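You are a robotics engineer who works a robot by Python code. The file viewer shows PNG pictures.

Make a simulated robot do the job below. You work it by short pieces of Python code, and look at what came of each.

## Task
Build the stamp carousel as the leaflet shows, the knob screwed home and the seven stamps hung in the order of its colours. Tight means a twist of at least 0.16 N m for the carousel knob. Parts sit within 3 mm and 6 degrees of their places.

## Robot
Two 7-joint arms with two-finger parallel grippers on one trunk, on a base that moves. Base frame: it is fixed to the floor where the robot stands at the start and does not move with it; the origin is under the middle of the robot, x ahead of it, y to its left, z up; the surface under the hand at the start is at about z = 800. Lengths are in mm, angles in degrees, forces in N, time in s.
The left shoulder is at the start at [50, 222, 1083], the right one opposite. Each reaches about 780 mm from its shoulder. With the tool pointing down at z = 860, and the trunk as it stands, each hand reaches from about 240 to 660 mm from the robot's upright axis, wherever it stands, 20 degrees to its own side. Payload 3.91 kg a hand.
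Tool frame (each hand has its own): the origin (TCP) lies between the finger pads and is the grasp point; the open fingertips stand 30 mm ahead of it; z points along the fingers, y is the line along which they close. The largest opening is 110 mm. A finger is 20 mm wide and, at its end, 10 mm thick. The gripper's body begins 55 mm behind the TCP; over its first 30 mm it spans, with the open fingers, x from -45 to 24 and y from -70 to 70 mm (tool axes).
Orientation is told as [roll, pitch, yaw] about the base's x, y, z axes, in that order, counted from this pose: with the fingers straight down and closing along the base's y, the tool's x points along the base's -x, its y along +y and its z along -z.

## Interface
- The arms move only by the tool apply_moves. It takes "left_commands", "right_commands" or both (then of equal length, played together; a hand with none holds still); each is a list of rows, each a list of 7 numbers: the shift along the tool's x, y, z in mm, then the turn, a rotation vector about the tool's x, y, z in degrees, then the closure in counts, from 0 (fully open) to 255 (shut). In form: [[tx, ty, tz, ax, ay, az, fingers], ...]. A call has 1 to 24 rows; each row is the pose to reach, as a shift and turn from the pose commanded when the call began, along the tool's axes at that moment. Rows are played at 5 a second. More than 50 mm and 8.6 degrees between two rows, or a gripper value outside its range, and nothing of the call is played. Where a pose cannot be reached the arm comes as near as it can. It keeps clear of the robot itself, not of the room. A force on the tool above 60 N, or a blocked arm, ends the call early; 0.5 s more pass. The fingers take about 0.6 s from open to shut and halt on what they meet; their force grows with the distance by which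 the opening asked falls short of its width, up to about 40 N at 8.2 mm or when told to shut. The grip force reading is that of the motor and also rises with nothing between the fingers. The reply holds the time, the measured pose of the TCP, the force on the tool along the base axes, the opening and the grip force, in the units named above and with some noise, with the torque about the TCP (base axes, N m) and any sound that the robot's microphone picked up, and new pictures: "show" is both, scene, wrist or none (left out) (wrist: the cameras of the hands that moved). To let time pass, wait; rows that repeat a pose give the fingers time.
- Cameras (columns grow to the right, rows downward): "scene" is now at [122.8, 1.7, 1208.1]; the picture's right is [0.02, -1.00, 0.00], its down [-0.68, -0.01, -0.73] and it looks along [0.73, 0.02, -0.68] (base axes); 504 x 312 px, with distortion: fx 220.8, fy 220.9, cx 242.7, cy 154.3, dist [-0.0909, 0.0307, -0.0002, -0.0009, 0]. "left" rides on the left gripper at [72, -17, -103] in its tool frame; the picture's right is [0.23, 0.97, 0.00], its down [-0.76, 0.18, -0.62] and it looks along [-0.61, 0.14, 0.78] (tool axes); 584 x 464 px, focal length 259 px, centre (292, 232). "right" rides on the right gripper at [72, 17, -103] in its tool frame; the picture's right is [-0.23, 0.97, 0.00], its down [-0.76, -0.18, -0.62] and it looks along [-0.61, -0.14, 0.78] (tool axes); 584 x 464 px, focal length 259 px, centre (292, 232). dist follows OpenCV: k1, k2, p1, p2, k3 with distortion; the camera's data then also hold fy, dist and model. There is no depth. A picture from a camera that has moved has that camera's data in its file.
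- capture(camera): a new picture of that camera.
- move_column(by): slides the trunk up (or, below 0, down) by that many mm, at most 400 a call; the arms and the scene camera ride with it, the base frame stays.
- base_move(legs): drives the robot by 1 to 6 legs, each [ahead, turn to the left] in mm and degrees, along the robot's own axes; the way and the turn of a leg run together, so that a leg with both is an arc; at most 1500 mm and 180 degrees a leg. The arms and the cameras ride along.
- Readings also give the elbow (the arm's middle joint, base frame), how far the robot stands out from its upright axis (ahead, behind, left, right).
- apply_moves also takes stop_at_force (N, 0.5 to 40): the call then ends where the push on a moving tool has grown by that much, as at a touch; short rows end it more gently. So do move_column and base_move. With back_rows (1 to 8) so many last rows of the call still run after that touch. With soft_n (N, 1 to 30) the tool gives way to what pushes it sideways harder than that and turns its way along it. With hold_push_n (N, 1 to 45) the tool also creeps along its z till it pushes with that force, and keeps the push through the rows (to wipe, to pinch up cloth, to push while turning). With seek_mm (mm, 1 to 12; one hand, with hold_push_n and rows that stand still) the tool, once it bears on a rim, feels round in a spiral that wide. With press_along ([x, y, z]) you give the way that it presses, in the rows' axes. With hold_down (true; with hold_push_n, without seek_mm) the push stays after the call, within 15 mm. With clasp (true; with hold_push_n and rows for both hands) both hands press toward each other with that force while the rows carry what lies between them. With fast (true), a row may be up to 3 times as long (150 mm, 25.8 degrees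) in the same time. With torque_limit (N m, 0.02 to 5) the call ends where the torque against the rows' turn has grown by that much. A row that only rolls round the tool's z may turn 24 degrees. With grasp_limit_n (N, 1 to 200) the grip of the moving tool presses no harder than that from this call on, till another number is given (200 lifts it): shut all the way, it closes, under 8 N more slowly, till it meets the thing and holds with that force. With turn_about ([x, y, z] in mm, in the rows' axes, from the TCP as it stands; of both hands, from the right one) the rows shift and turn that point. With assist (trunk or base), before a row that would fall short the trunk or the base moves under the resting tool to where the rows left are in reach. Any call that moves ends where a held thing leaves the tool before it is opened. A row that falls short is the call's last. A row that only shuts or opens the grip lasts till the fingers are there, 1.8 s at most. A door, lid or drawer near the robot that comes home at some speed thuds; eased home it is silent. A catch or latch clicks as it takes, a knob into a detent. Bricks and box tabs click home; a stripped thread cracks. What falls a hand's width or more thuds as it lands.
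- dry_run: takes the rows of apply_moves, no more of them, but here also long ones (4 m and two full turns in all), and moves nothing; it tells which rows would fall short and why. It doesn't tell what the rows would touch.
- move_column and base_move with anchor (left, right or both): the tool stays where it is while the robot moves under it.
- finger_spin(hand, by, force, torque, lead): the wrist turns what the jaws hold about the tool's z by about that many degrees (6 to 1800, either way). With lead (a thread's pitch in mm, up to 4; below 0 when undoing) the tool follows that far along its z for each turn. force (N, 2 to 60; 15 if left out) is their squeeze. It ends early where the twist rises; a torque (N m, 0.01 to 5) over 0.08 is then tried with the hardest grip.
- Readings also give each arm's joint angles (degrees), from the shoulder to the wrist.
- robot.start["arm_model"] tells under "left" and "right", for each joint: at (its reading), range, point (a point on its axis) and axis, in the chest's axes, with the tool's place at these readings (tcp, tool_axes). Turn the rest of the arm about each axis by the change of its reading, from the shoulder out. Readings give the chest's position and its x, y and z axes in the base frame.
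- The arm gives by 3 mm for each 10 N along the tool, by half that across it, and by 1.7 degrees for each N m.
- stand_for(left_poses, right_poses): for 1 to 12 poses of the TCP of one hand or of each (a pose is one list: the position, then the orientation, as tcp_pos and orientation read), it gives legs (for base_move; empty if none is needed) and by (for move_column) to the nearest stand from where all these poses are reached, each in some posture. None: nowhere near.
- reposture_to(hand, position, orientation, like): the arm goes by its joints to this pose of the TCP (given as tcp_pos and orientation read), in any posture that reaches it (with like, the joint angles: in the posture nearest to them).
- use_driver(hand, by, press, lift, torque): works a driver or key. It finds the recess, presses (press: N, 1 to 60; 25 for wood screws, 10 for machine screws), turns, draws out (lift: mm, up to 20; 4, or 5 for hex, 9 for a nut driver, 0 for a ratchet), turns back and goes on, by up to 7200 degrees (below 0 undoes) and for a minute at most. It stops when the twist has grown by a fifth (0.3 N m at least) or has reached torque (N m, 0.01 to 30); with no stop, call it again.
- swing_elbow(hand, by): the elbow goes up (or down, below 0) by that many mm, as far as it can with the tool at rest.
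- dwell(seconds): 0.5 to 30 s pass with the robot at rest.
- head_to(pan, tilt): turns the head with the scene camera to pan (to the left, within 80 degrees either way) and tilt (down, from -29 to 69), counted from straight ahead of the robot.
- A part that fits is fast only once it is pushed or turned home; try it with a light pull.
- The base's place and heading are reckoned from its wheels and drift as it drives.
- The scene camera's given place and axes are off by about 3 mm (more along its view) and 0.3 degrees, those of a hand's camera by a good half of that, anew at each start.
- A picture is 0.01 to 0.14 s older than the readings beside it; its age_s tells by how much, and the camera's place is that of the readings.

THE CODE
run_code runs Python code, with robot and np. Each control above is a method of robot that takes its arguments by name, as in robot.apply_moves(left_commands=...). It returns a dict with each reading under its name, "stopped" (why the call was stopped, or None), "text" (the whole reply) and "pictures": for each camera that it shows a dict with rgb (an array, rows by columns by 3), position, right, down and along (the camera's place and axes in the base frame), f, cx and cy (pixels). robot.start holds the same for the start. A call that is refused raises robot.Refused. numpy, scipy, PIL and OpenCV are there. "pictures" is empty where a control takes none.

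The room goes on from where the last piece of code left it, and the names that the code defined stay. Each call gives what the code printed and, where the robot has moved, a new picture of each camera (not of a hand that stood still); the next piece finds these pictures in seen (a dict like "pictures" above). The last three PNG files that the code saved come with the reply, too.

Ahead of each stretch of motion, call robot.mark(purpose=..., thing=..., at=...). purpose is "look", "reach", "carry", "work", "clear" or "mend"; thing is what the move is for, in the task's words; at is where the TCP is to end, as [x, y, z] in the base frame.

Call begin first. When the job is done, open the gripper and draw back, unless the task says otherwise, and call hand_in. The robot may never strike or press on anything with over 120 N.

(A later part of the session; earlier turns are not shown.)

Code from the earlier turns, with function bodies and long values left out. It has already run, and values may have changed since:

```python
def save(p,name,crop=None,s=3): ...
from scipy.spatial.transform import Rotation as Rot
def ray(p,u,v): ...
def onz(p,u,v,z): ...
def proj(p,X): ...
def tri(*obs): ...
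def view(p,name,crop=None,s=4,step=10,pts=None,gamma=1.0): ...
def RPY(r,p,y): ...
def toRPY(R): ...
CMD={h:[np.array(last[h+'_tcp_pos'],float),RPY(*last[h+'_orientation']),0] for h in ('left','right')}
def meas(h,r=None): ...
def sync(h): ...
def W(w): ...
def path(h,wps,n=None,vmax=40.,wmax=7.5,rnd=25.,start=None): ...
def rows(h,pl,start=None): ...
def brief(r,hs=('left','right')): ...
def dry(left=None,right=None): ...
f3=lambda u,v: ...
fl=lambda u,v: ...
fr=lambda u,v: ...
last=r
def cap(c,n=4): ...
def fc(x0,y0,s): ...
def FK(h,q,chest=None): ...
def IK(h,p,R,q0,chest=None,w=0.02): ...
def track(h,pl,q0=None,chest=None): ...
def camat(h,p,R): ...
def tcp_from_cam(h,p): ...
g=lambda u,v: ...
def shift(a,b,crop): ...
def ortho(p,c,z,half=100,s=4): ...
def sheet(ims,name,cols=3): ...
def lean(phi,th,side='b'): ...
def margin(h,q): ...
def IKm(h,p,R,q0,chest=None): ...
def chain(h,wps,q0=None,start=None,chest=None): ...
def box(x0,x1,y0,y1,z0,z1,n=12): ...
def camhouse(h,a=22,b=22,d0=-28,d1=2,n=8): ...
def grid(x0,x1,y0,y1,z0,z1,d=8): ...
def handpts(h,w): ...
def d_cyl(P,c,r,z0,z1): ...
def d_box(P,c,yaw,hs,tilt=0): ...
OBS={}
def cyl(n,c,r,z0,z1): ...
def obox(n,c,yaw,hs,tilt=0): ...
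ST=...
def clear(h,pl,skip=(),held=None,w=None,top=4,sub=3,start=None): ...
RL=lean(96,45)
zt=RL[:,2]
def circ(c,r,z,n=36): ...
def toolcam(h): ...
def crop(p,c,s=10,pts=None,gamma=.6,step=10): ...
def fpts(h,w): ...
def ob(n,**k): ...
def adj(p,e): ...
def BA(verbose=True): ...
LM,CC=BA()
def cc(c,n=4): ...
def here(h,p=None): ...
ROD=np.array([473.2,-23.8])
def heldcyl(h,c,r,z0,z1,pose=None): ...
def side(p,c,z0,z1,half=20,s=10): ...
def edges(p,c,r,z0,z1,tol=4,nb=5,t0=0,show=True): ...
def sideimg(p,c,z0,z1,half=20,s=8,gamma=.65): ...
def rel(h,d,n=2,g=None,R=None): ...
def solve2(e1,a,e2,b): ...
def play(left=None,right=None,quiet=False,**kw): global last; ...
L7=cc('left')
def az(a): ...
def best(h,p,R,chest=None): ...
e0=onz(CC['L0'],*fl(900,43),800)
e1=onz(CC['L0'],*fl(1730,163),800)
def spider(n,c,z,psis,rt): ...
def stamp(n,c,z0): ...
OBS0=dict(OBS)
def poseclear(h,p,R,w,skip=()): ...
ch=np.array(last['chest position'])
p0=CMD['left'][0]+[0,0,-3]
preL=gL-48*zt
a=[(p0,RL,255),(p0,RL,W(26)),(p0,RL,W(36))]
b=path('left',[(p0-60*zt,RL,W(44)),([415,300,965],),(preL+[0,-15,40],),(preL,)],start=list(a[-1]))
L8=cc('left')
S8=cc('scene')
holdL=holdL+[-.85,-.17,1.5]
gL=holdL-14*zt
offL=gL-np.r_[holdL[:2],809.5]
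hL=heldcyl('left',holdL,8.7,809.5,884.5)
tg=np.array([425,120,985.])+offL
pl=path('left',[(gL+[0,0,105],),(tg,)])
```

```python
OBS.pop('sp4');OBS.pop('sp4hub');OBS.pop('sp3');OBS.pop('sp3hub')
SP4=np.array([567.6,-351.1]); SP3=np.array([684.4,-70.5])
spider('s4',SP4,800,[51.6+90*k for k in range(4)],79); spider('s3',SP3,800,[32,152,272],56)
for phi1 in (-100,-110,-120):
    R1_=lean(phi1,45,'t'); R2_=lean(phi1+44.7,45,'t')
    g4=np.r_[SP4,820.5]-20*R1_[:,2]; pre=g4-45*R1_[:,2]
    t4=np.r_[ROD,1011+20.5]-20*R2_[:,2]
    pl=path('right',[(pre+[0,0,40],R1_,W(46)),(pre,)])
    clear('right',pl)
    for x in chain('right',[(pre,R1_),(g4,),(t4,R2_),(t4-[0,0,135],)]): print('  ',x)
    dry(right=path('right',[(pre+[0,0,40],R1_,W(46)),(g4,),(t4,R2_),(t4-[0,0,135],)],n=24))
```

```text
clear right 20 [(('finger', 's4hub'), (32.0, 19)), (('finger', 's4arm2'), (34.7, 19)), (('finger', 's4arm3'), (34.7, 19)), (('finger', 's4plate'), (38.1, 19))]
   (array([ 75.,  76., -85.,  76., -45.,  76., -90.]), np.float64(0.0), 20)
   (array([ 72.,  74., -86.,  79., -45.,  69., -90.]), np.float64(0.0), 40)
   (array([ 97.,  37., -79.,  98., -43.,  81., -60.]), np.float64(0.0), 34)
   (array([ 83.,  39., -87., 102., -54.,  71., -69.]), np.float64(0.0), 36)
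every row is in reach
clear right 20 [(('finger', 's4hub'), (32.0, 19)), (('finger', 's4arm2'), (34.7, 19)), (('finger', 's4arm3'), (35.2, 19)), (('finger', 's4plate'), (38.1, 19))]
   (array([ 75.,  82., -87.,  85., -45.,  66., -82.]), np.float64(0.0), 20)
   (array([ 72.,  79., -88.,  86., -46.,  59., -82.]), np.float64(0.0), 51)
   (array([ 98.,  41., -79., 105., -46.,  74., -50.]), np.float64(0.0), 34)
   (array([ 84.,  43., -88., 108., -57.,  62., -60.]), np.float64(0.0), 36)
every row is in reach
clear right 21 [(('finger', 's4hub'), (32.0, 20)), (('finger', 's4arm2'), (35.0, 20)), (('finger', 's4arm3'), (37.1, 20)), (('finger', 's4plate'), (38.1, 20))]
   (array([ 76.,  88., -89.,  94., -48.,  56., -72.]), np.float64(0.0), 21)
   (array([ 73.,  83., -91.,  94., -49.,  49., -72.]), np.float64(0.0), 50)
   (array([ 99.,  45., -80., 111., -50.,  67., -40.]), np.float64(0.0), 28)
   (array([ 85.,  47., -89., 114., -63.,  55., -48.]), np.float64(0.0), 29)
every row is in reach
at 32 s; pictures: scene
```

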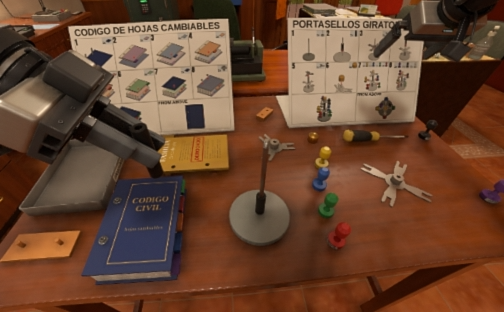

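```python
here('right')
phi1=-120; RA=lean(phi1,45,'t')
g4=np.r_[SP4,820.5]-20*RA[:,2]; pre=g4-40*RA[:,2]
pl=path('right',[(pre+[0,-10,45],RA,W(46)),(pre,)],wmax=8)
clear('right',pl); dry(right=pl)
robot.mark(purpose='reach',thing='big four-armed spider',at=g4.round(1).tolist())
play(right=pl)
R9=cc('right'); here('right',R9)
sheet([ortho(R9,SP4,803.5,90,4),ortho(R9,SP4,821,30,12)],'a.png',2)
```

```text
here right off [0.  0.1 0.3] [ 0.   0.2 -0.1]
clear right 20 [(('finger', 's4hub'), (27.7, 19)), (('finger', 's4arm2'), (31.6, 19)), (('finger', 's4arm3'), (32.6, 19)), (('finger', 's4plate'), (33.7, 19))]
every row is in reach
t 36.5 stopped: None
  right [546.2, -388.5, 861.5] [0.5, 44.9, -119.7] F [0.8, -0.6, -0.2] M [0.02, 0.01, -0.01] w 46.1 gf 0.1 q [69.7, 87.4, -83.5, 94.2, -48.1, 54.4, -72.5]
   right joints allow a turn about the tool's z of : [240.0, -100.0]
here right off [ 1.3  1.  -1. ] [ 0.2 -0.2  0.1]
at 36 s; pictures: scene, right, a.png
```

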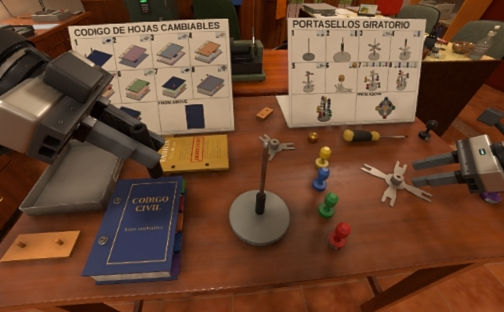

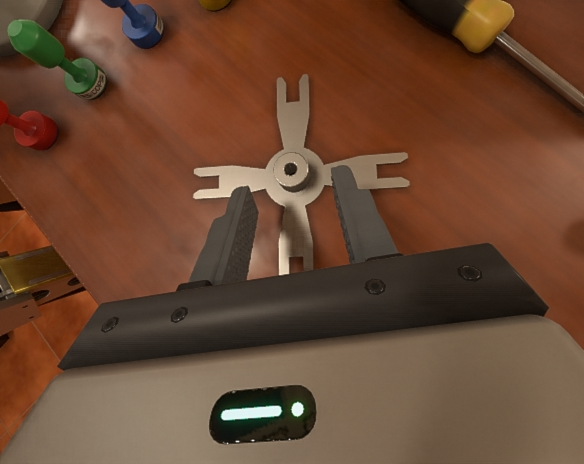

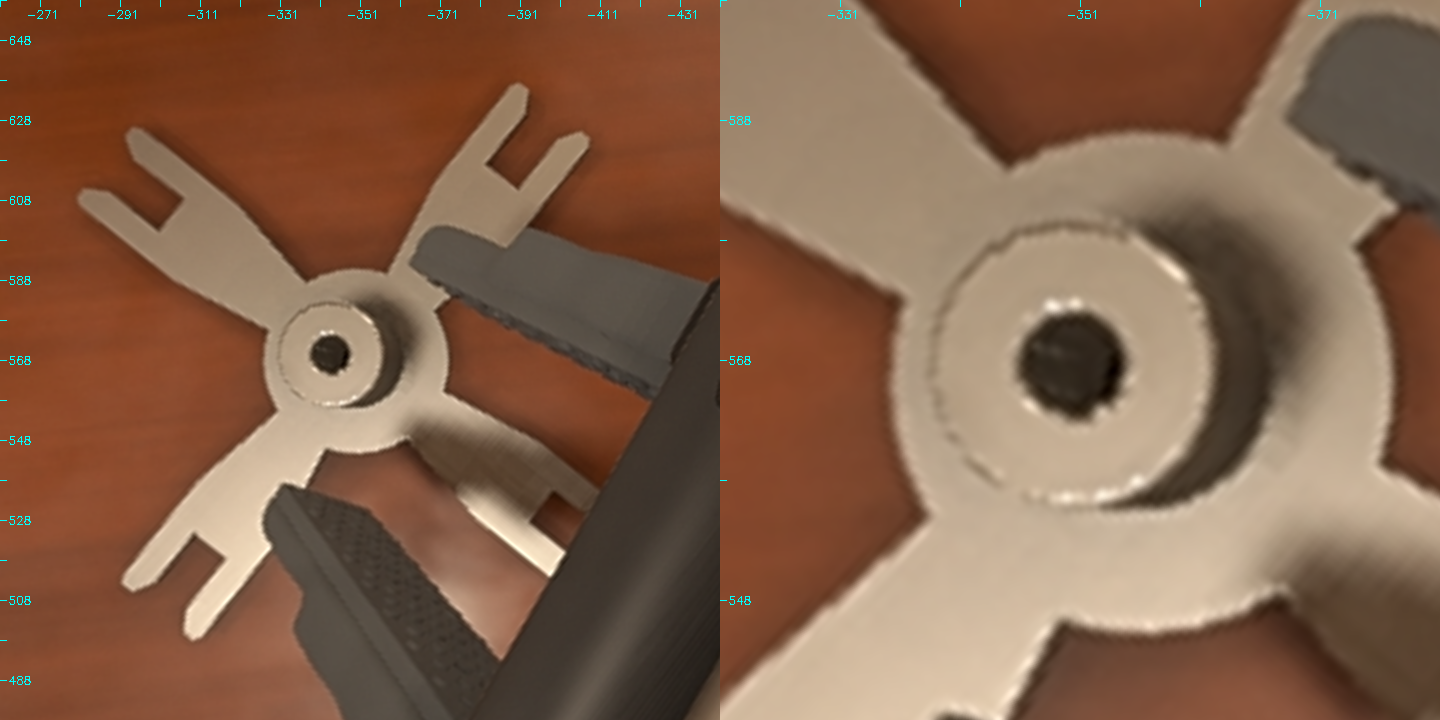

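```python
SP4=np.array([567.3,-350.3]); g4=np.r_[SP4,820.5]-20*RA[:,2]
pl=path('right',[(g4,RA,W(33))],vmax=16)
clear('right',pl)
play(right=pl+[(g4,RA,255)]*2)
R10=cc('right'); pA,RAm=tcp_from_cam('right',R10['raw']); print(pA-g4,toRPY(RAm))
sheet([ortho(R10,SP4,803.5,90,4),ortho(R10,SP4,821,30,12)],'a.png',2)
```

```text
clear right 5 [(('finger', 's4plate'), (2.9, 4)), (('finger', 's4arm1'), (2.9, 4)), (('finger', 's4arm3'), (2.9, 4)), (('finger', 's4hub'), (3.8, 4))]
t 38.5 stopped: None
  right [559.1, -362.5, 835.1] [0.3, 45.1, -119.8] F [-0.8, -0.4, 0.8] M [0.13, 0.01, 0.03] w 23.1 gf 39.9 q [67.3, 83.2, -84.7, 94.3, -49.6, 48.9, -71.4]
   left_mean force : [0.43, 0.28, -0.13]
   right_mean force : [-0.46, 0.63, 0.56]
   right joints allow a turn about the tool's z of : [240.0, -100.0]
[0.7 1.1 1.2] [  -0.    45.1 -120. ]
at 39 s; pictures: scene, right, a.png
```

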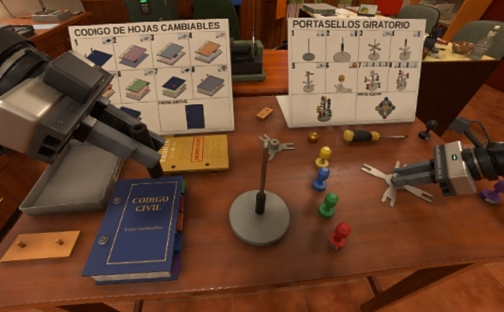

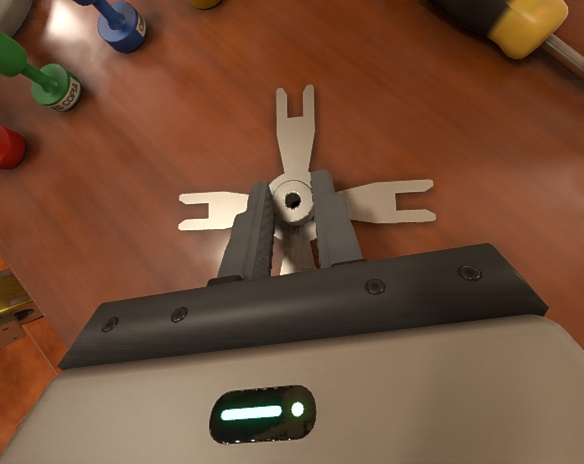

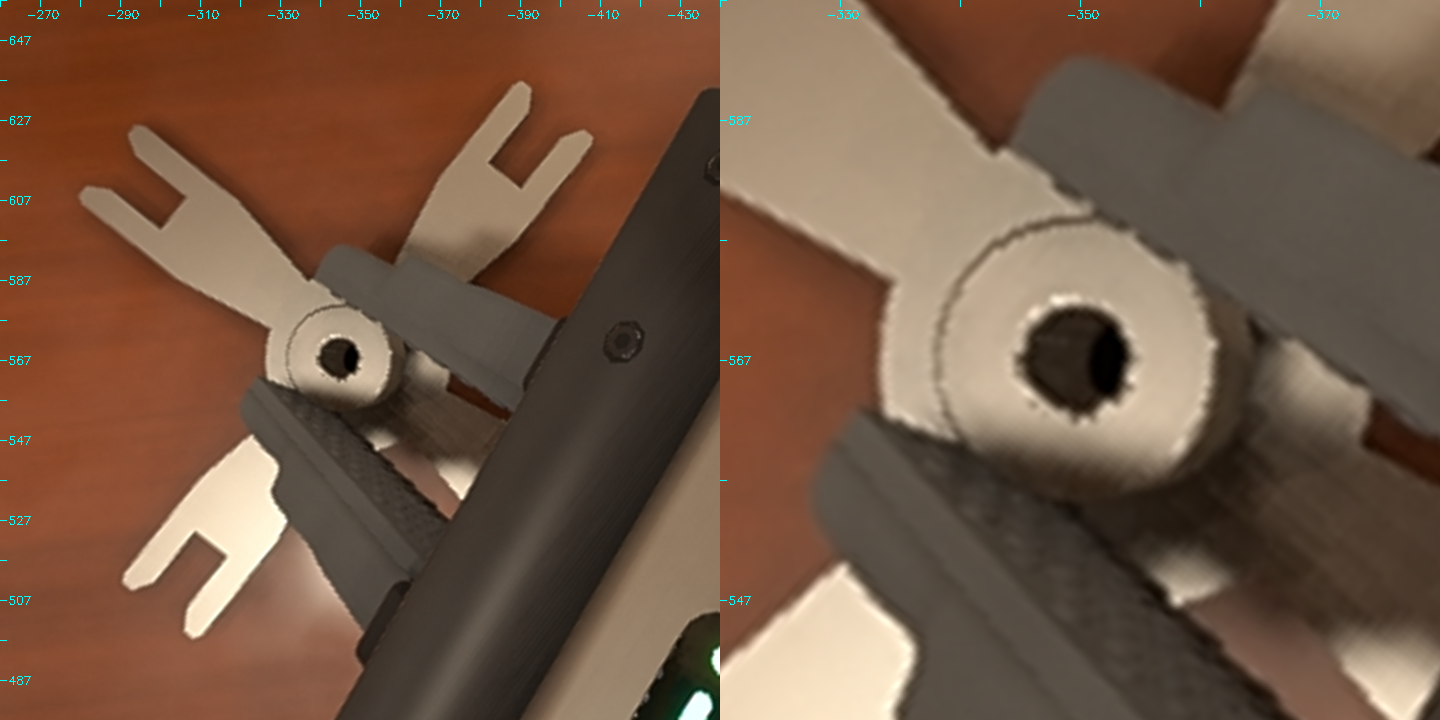

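```python
here('right',R10); 
for k in [k for k in OBS if k.startswith('s4')]: del OBS[k]
def Rz(a): return Rot.from_euler('z',a,degrees=True).as_matrix()
c4=np.array([567.5,-349.9,800]); off4=CMD['right'][0]-c4
h4=np.vstack([heldcyl('right',c4,79,800,803.5),heldcyl('right',c4,40,800,803.5),heldcyl('right',c4,2,800,803.5)])
dA=44.7; RB=Rz(dA)@CMD['right'][1]; t4=np.r_[ROD,1011]+Rz(dA)@off4
p0=CMD['right'][0]
plr=path('right',[(p0+[0,5,85],),(t4+[25,-105,8],Rz(dA*.8)@CMD['right'][1]),(t4,RB)],vmax=35)
pll=path('left',[(np.array([515,108,1022.])+offL,)],n=len(plr))
clear('right',plr,held=h4,w=23,skip=(('held','table'),));dry(left=pll,right=plr)
robot.mark(purpose='carry',thing='big four-armed spider',at=(t4-[0,0,135]).round(1).tolist())
play(left=pll,right=plr)
R11=cc('right');L11=cc('left');S11=cc('scene'); print(tcp_from_cam('right',R11['raw'])[0]-t4,toRPY(tcp_from_cam('right',R11['raw'])[1]))
sheet([sideimg(L11,ROD,960,1060,half=35),sideimg(S11,ROD,960,1060,half=35),ortho(R11,ROD,1014.5,90,4)],'a.png',3)
```

```text
here right off [0.7 1.1 1.2] [ 0.1 -0.  -0. ]
clear right 15 [(('held', 'rod'), (9.0, 14)), (('finger', 'table'), (11.3, 0)), (('finger', 'rod'), (18.2, 14)), (('body', 'table'), (46.6, 0))]
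every row is in reach
t 42.0 stopped: None
  left [514.8, 116.6, 1076.9] [0.1, -45.0, -84.2] F [-0.4, -0.1, 0.6] M [0.01, 0.02, 0.02] w 17.3 gf 39.8 q [113.6, 58.8, -91.1, 111.5, 131.4, -63.8, -32.3]
  right [475.4, -37.4, 1045.3] [-0.3, 44.9, -75.8] F [-0.2, 0.7, -2.0] M [-0.05, 0.0, 0.01] w 23.1 gf 39.8 q [96.5, 44.9, -76.5, 111.4, -52.2, 68.4, -37.4]
   left joints allow a turn about the tool's z of : [150.0, -230.0]
   right joints allow a turn about the tool's z of : [260.0, -140.0]
[-1.2  0.  -1.5] [ -0.5  45.1 -75.9]
at 42 s; pictures: scene, right, left
```

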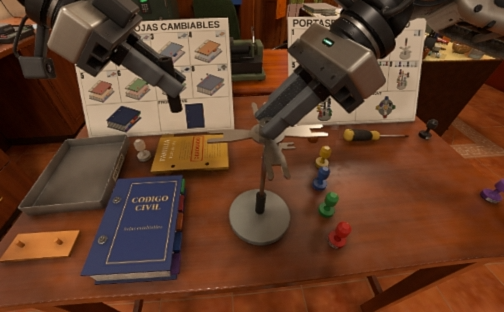

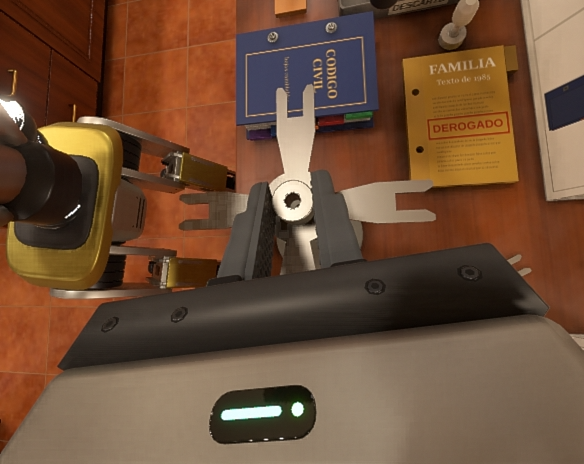

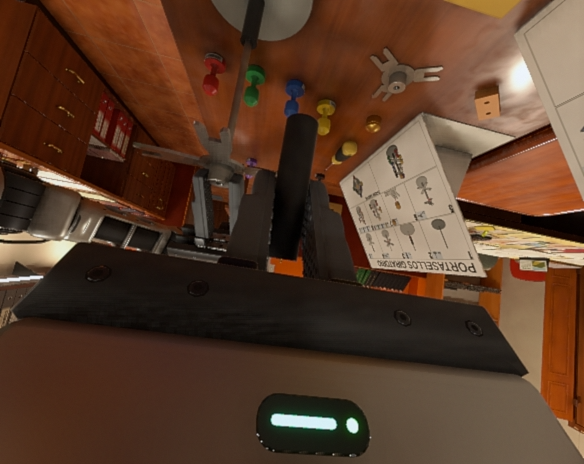

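```python
sheet([sideimg(L11,ROD,960,1060,half=35),sideimg(S11,ROD,960,1060,half=35),ortho(R11,ROD,1012.5,90,4)],'b.png',3)
sheet([ortho(L11,ROD,1012.5,90,4),ortho(S11,ROD,1012.5,90,4)],'c.png',2)
print('L rod');a,e1=edges(L11,ROD,4,890,975,tol=2)
print('S rod');c,e2=edges(S11,ROD,4,890,940,tol=2.5)
```

```text
L rod
 e [-1.0, 0.06] z,centre,width [[966.5, 0.09, 7.42], [949.5, 0.09, 7.51], [932.5, -1.25, 10.33], [915.5, 0.19, 7.39], [898.5, -0.02, 8.02]]
S rod
 e [-0.11, -0.99] z,centre,width [[935.0, 0.68, 7.8], [925.0, 0.8, 7.91], [915.0, 0.64, 7.3], [905.0, 0.72, 7.76], [895.0, 0.5, 7.26]]
at 42 s; pictures: c.png
```

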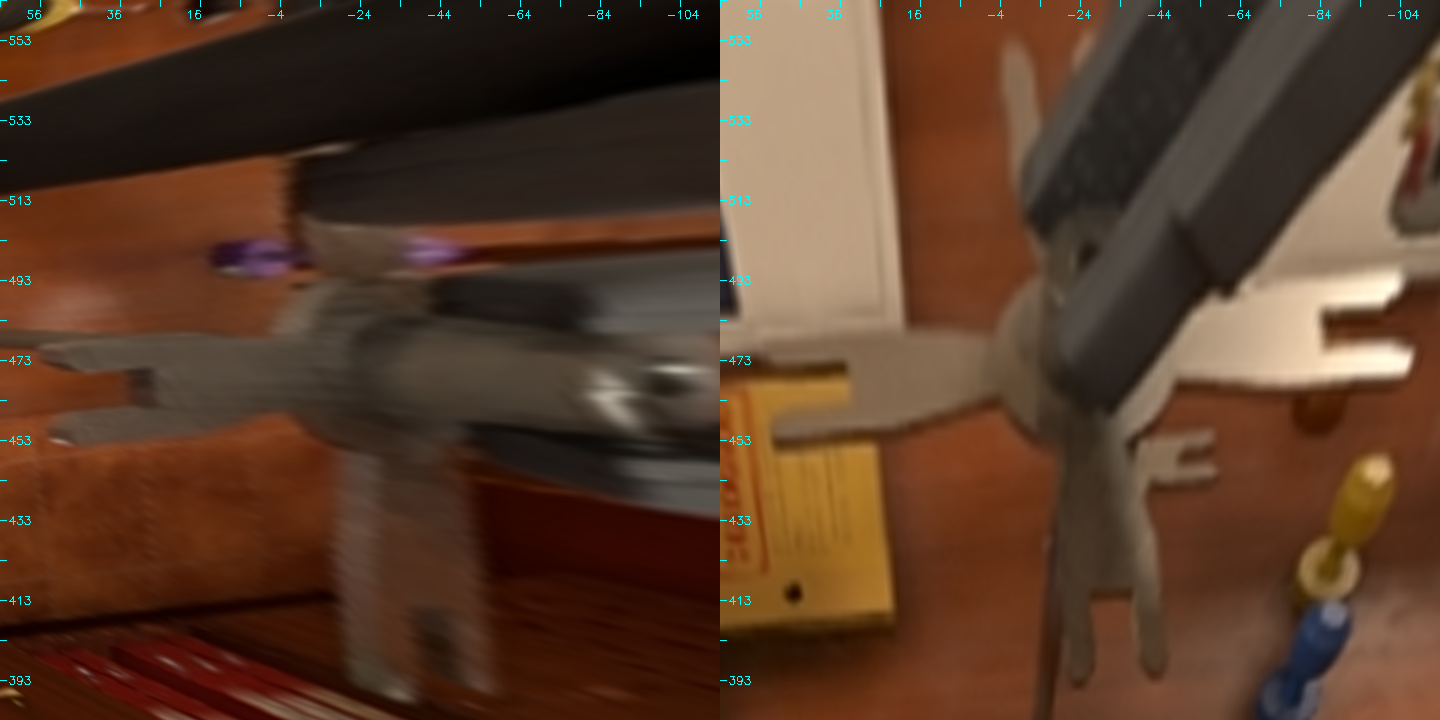

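```python
sheet([sideimg(L11,ROD,970,1050,half=35,s=10),sideimg(S11,ROD,970,1050,half=35,s=10)],'b.png',2)
sheet([ortho(R11,ROD,1012.5,90,4),ortho(R11,ROD,1030,30,12)],'a.png',2)
```

```text
at 42 s; pictures: b.png, a.png
```

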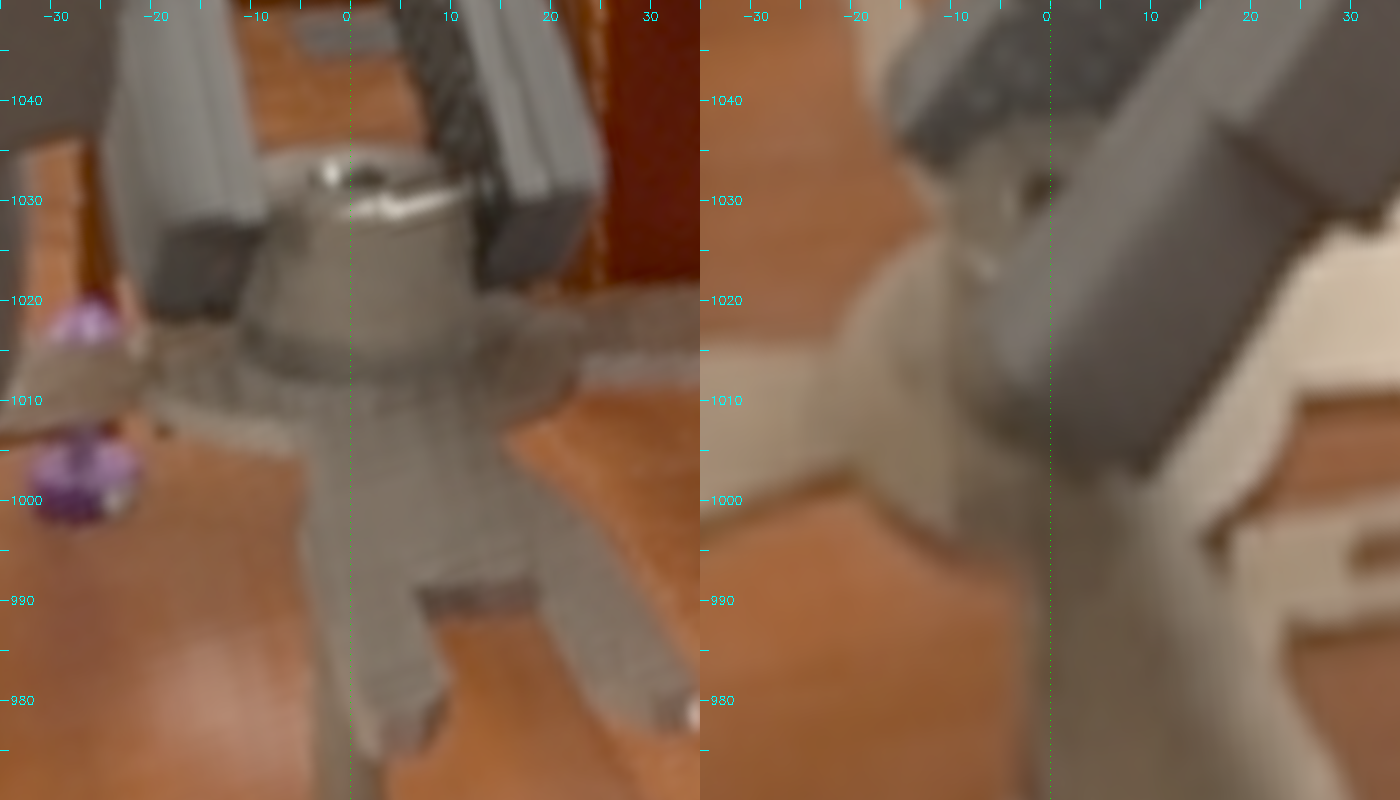

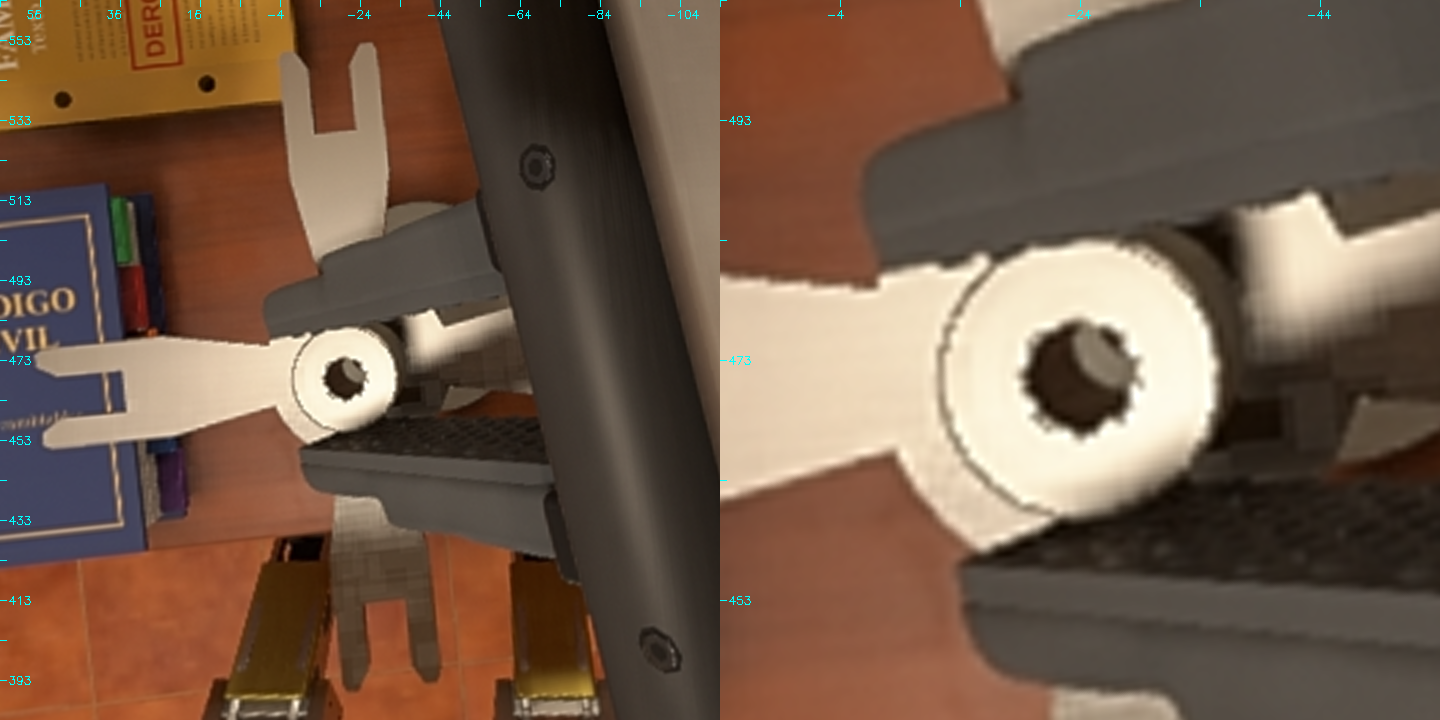

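```python
p0=CMD['right'][0].copy(); d=np.array([.85,.65,0]); RB=CMD['right'][1]
pl=[(p0+d+[0,0,-z],RB,255) for z in (3,6,8,10,12,14.5,18,25,40,62,85,108,122,128,131,133)]
clear('right',pl,w=23,skip=(('finger','rod'),('finger','tubes'))); dry(right=pl)
r=play(right=pl,stop_at_force=6,soft_n=2)
R12=cc('right');L12=cc('left');S12=cc('scene'); print(tcp_from_cam('right',R12['raw'])[0]-t4)
print('L rod');a,e1=edges(L12,ROD,4,940,995,tol=2)
zc=tcp_from_cam('right',R12['raw'])[0][2]-35
sheet([sideimg(L12,ROD,zc-50,zc+30,half=35,s=10),sideimg(S12,ROD,zc-50,zc+30,half=35,s=10)],'b.png',2)
```

```text
clear right 16 [(('body', 'rod'), (30.9, 15)), (('cam', 'rod'), (39.8, 15)), (('finger', 'base'), (65.6, 15)), (('body', 'red'), (69.0, 15))]
every row is in reach
resync right [ -2.7  -2.2 110.1]
t 44.3 stopped: stopped in row 9 (right hand): the force on the tool changed by as much as was asked; the commanded pose now lies on the row's line, as far along as the tool got
  right [474.8, -38.2, 1024.0] [0.1, 45.2, -75.6] F [-0.5, 0.6, 0.5] M [-0.02, 0.01, -0.01] w 23.1 gf 40.4 q [93.9, 45.5, -77.4, 112.7, -54.4, 66.3, -38.5]
   right joints allow a turn about the tool's z of : [260.0, -140.0]
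   stopped in row 9 (right hand) : the force on the tool changed by as much as was asked; the commanded pose now lies on the row's line, as far along as the tool got
[ -0.6   1.6 -21.5]
L rod
 e [-1.0, 0.06] z,centre,width [[989.5, -1.27, 8.93], [978.5, -0.02, 8.63], [967.5, 0.62, 10.28], [956.5, 1.59, 10.2], [945.5, 0.48, 7.67]]
at 44 s; pictures: scene, right, b.png
```

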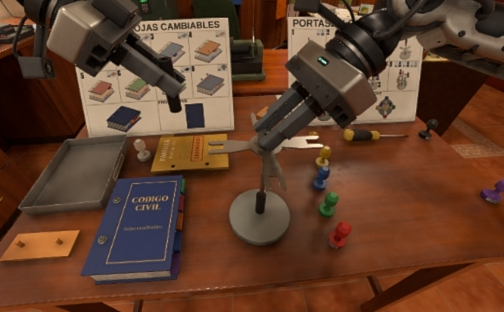

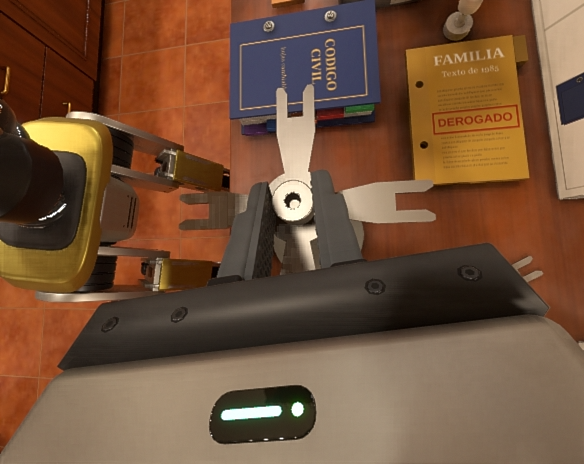

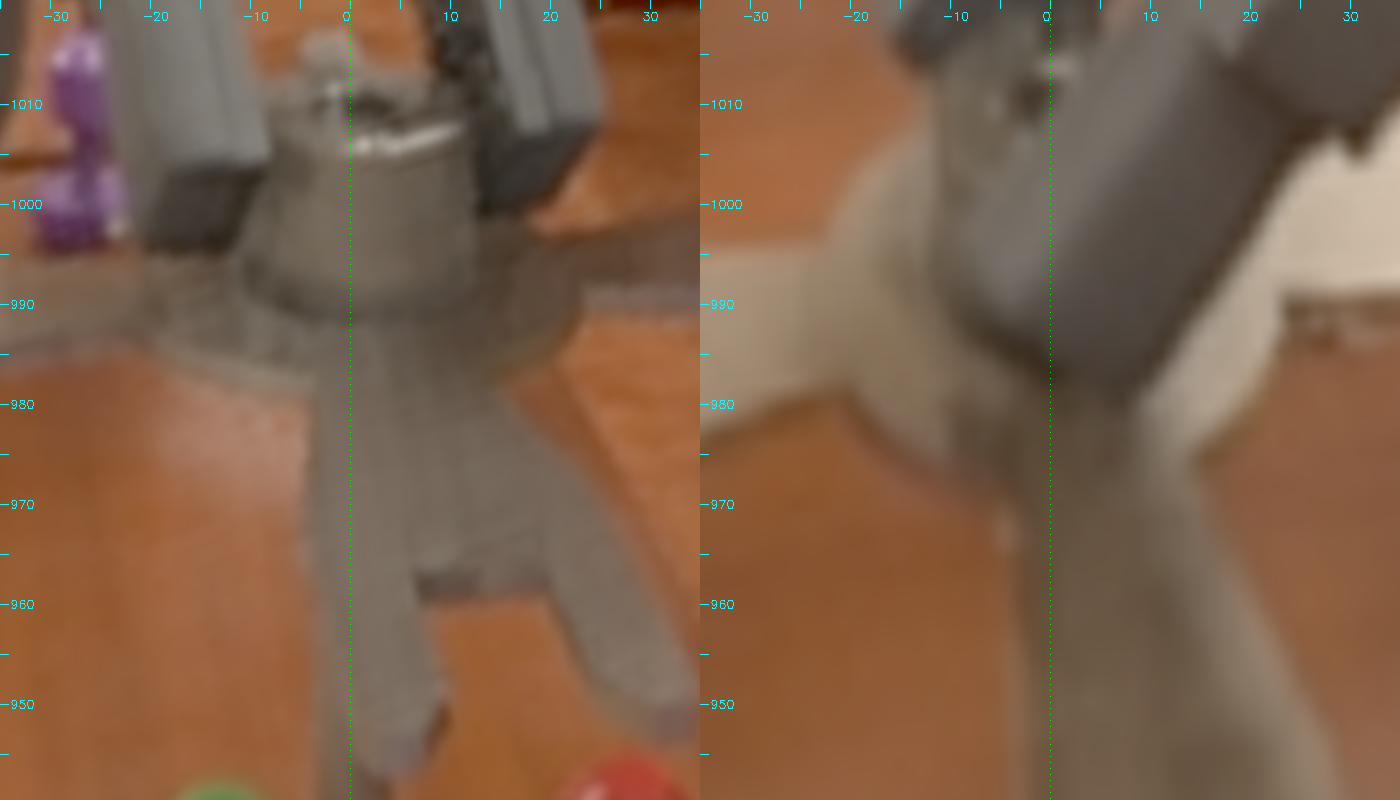

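```python
R12=cc('right',8)
pR=tcp_from_cam('right',R12['raw'])[0]; ztop=pR[2]-(t4[2]-1011)+21; print(ztop)
sheet([ortho(R12,ROD,ztop,12,30),ortho(R12,ROD,1001,12,30),ortho(S12,ROD,992,90,4)],'a.png',2)
print('L rod');a,e1=edges(L12,ROD,4,885,930,tol=2)
print('S rod');c,e2=edges(S12,ROD,4,885,910,tol=2.5,nb=3)
```

```text
1010.5303898210541
L rod
 e [-1.0, 0.06] z,centre,width [[925.5, -0.92, 10.45], [916.5, 0.52, 7.46], [907.5, 0.47, 7.75], [898.5, 0.34, 8.15], [889.5, 0.57, 8.36]]
S rod
 e [-0.11, -0.99] z,centre,width [[905.8, 0.22, 6.2], [897.45, 0.87, 7.93], [889.15, 0.5, 7.12]]
at 44 s; pictures: a.png
```

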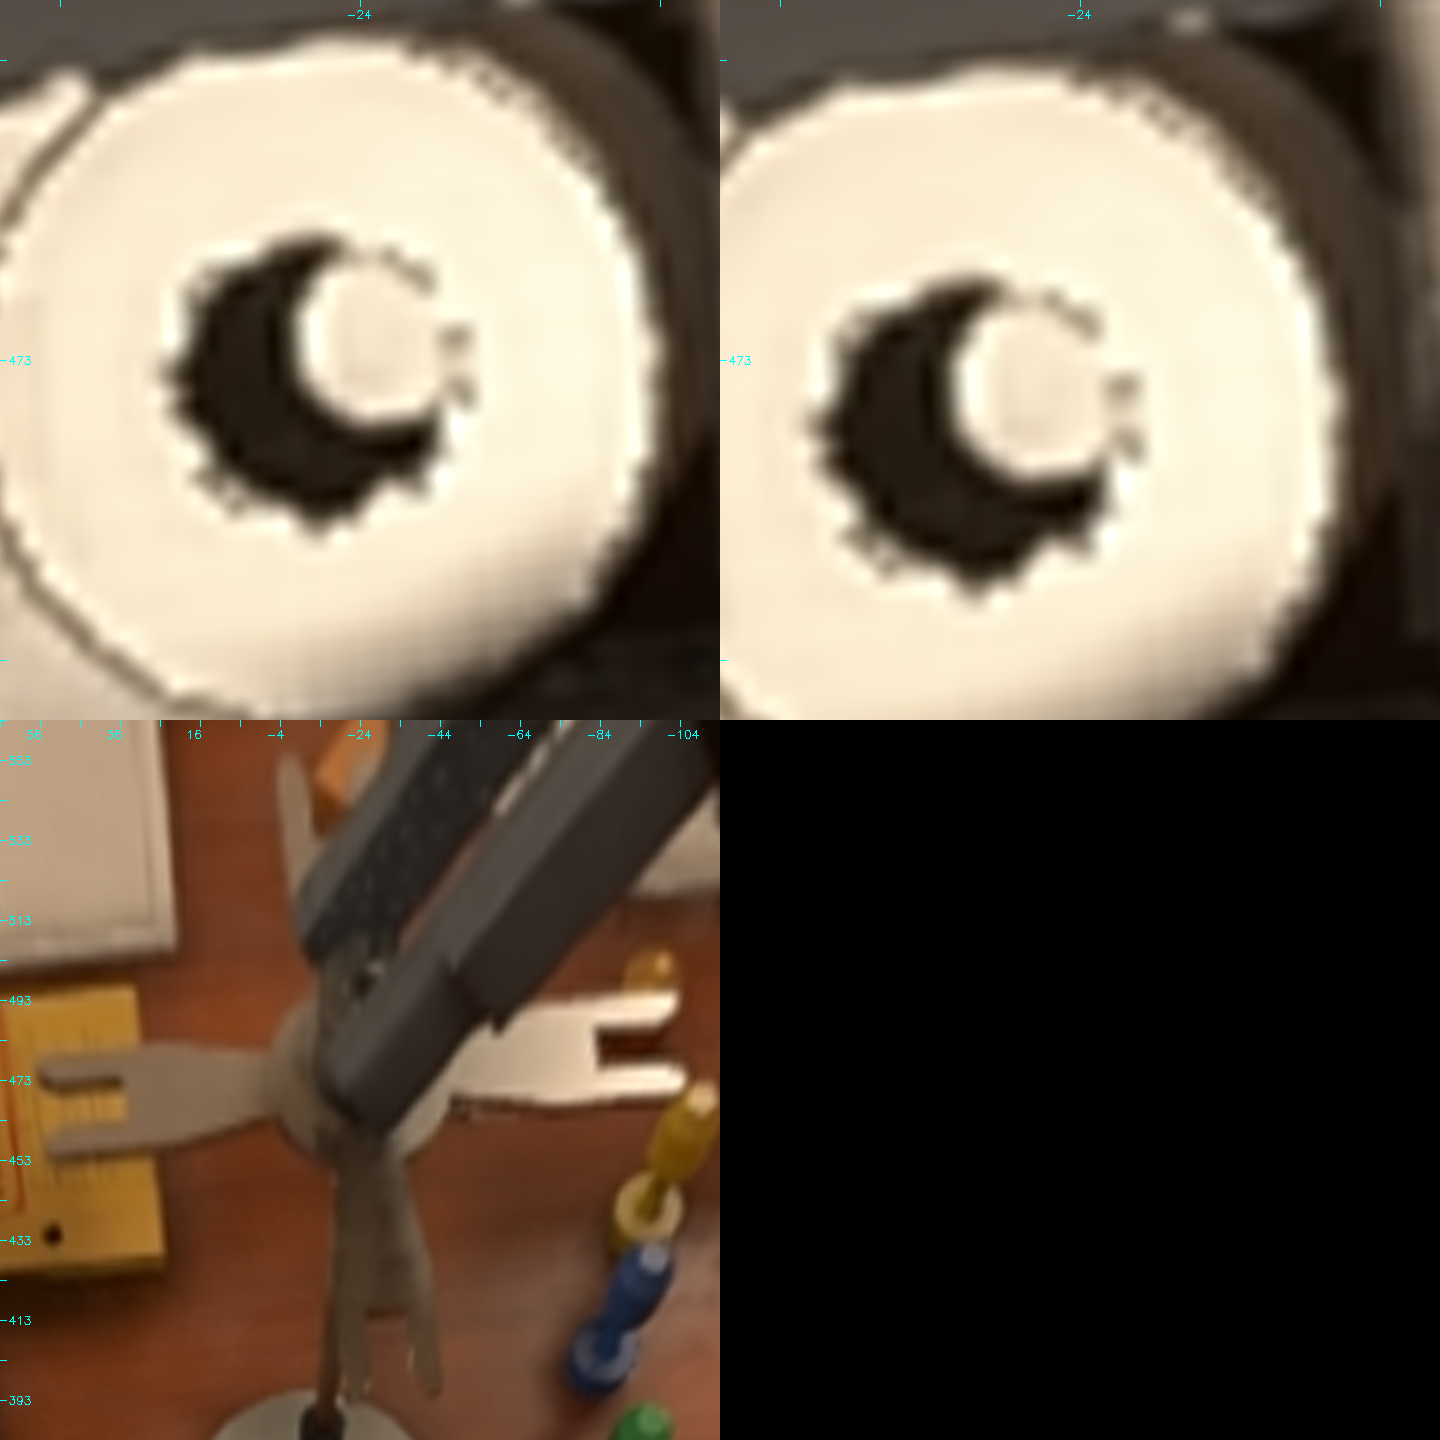

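```python
p0=CMD['right'][0].copy(); d=np.array([.2,-.55,0])
pl=[(p0+d+[0,0,-z],RB,255) for z in (-.5,1,2.5,4.5,8,18,40,62,85,99,105,108.5,110.5)]
r=play(right=pl,stop_at_force=6,soft_n=2)
R12=cc('right');L12=cc('left');S12=cc('scene'); print(tcp_from_cam('right',R12['raw'])[0]-t4)
zc=tcp_from_cam('right',R12['raw'])[0][2]-35
sheet([sideimg(L12,ROD,zc-50,zc+30,half=35,s=10),sideimg(S12,ROD,zc-50,zc+30,half=35,s=10)],'b.png',2)
```

```text
t 50.0 stopped: None
  right [476.3, -35.5, 913.9] [0.0, 45.2, -75.6] F [-0.4, 0.0, -1.8] M [0.01, -0.04, 0.01] w 23.1 gf 39.8 q [80.9, 47.0, -83.8, 115.1, -65.4, 57.3, -45.3]
   right joints allow a turn about the tool's z of : [270.0, -130.0]
[  -0.4    0.9 -132.8]
at 50 s; pictures: scene, right, b.png
```

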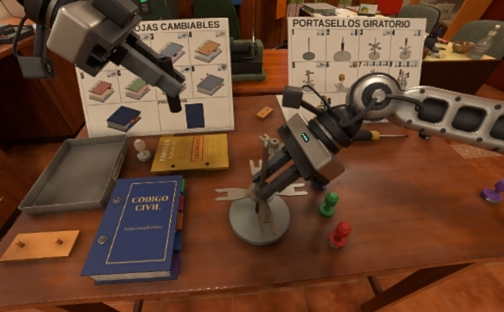

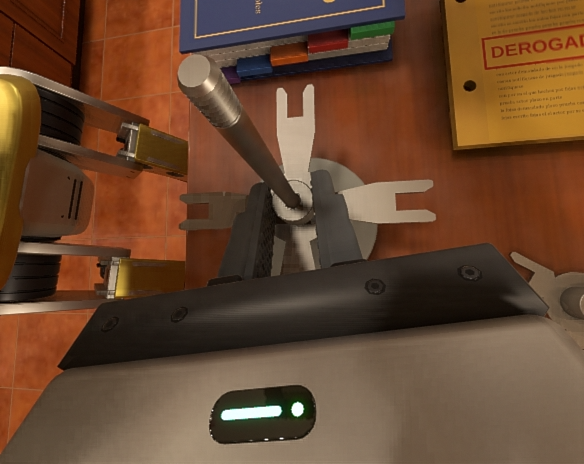

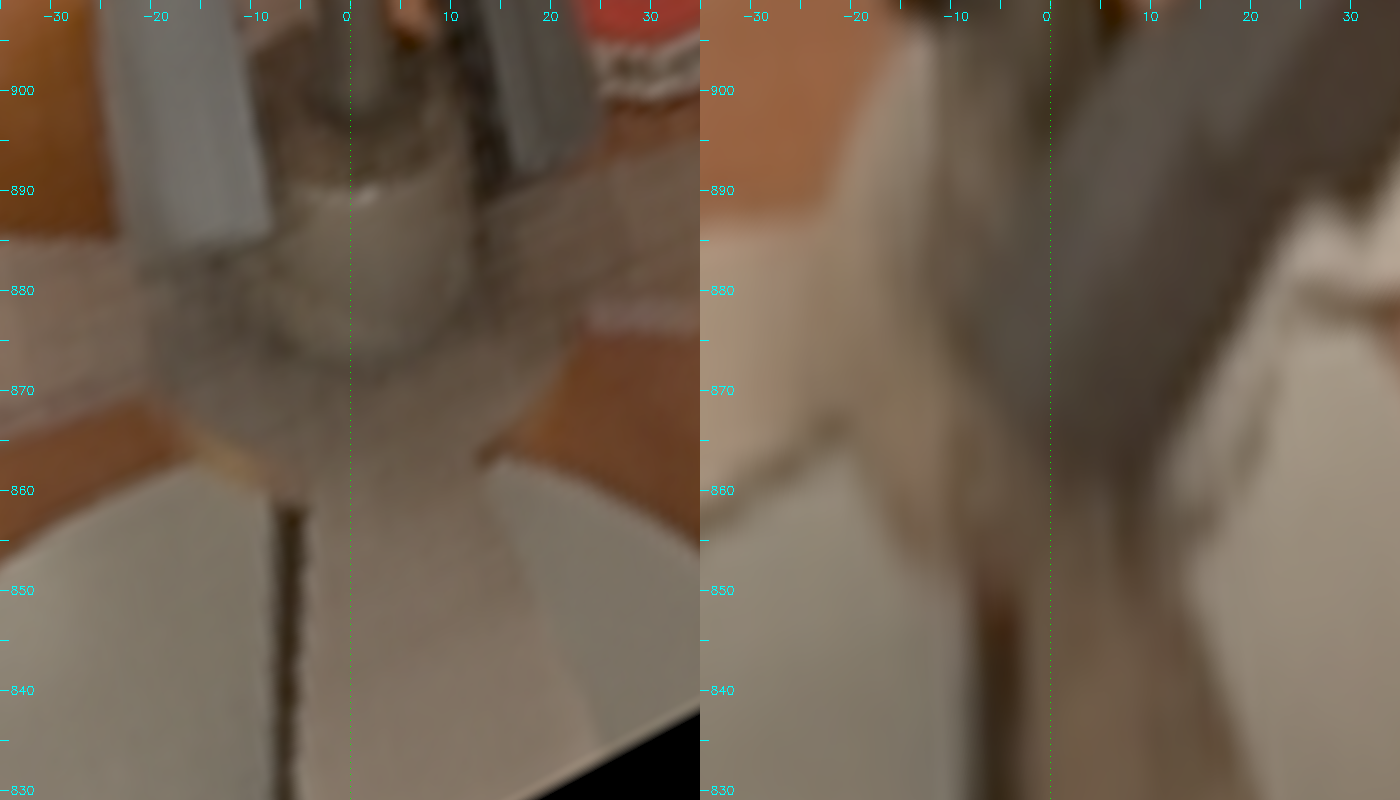

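```python
here('right',R12); CMD['right'][1]=RB
p0=CMD['right'][0]+[0,0,-2.5]
spider('lo',ROD,876,[6,96,186,276],79)
RC=lean(-110,35,'t')
def hubgrip(c,R,z0): return np.r_[c,z0+6.2]-R@np.array([-10,0,30])
g3=hubgrip(SP3,RC,800); pre=g3-40*RC[:,2]
a=[(p0,RB,255),(p0,RB,W(31)),(p0,RB,W(40))]
b=path('right',[(p0-55*RB[:,2],RB,W(46)),([590,-115,950],),(pre+[0,0,25],RC),(pre,)],start=list(a[-1]),vmax=35)
clear('right',b,start=a[-1]); clear('right',[(g3,RC,W(33))],start=b[-1],top=6); dry(right=a+b+[(g3,RC,W(33))])
play(right=a,quiet=True)
robot.mark(purpose='reach',thing='small three-armed spider',at=g3.round(1).tolist())
play(right=b)
R13=cc('right'); here('right',R13); L13=cc('left')
sheet([ortho(R13,SP3,803.5,70,5),ortho(R13,SP3,821,30,12)],'a.png',2)
sheet([sideimg(L13,ROD,830,910,half=35,s=10),ortho(cc('scene'),ROD,879.5,90,4)],'b.png',2)
```

```text
here right off [1.3 3.1 0.5] [ 0.2  0.3 -0.2]
clear right 12 [(('finger', 'loplate'), (6.5, 0)), (('finger', 'loarm0'), (6.5, 0)), (('finger', 'loarm2'), (6.5, 0)), (('finger', 'lohub'), (8.6, 0))]
clear right 1 [(('finger', 's3plate'), (2.7, 0)), (('finger', 's3arm1'), (2.7, 0)), (('finger', 's3hub'), (4.5, 0)), (('finger', 'table'), (6.2, 0)), (('finger', 's3arm0'), (6.6, 0)), (('finger', 's3arm2'), (12.7, 0))]
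every row is in reach
t 53.9 stopped: None
  right [671.1, -103.2, 869.2] [-0.4, 35.0, -110.3] F [-0.4, -0.2, -0.6] M [-0.01, 0.02, -0.03] w 46.1 gf 0.0 q [85.6, 37.7, -91.2, 81.0, -74.4, 55.1, -32.9]
   right joints allow a turn about the tool's z of : [240.0, -140.0]
here right off [-1.3 -0.1 -0.4] [0.3 0.4 0. ]
at 54 s; pictures: scene, right, a.png, b.png
```

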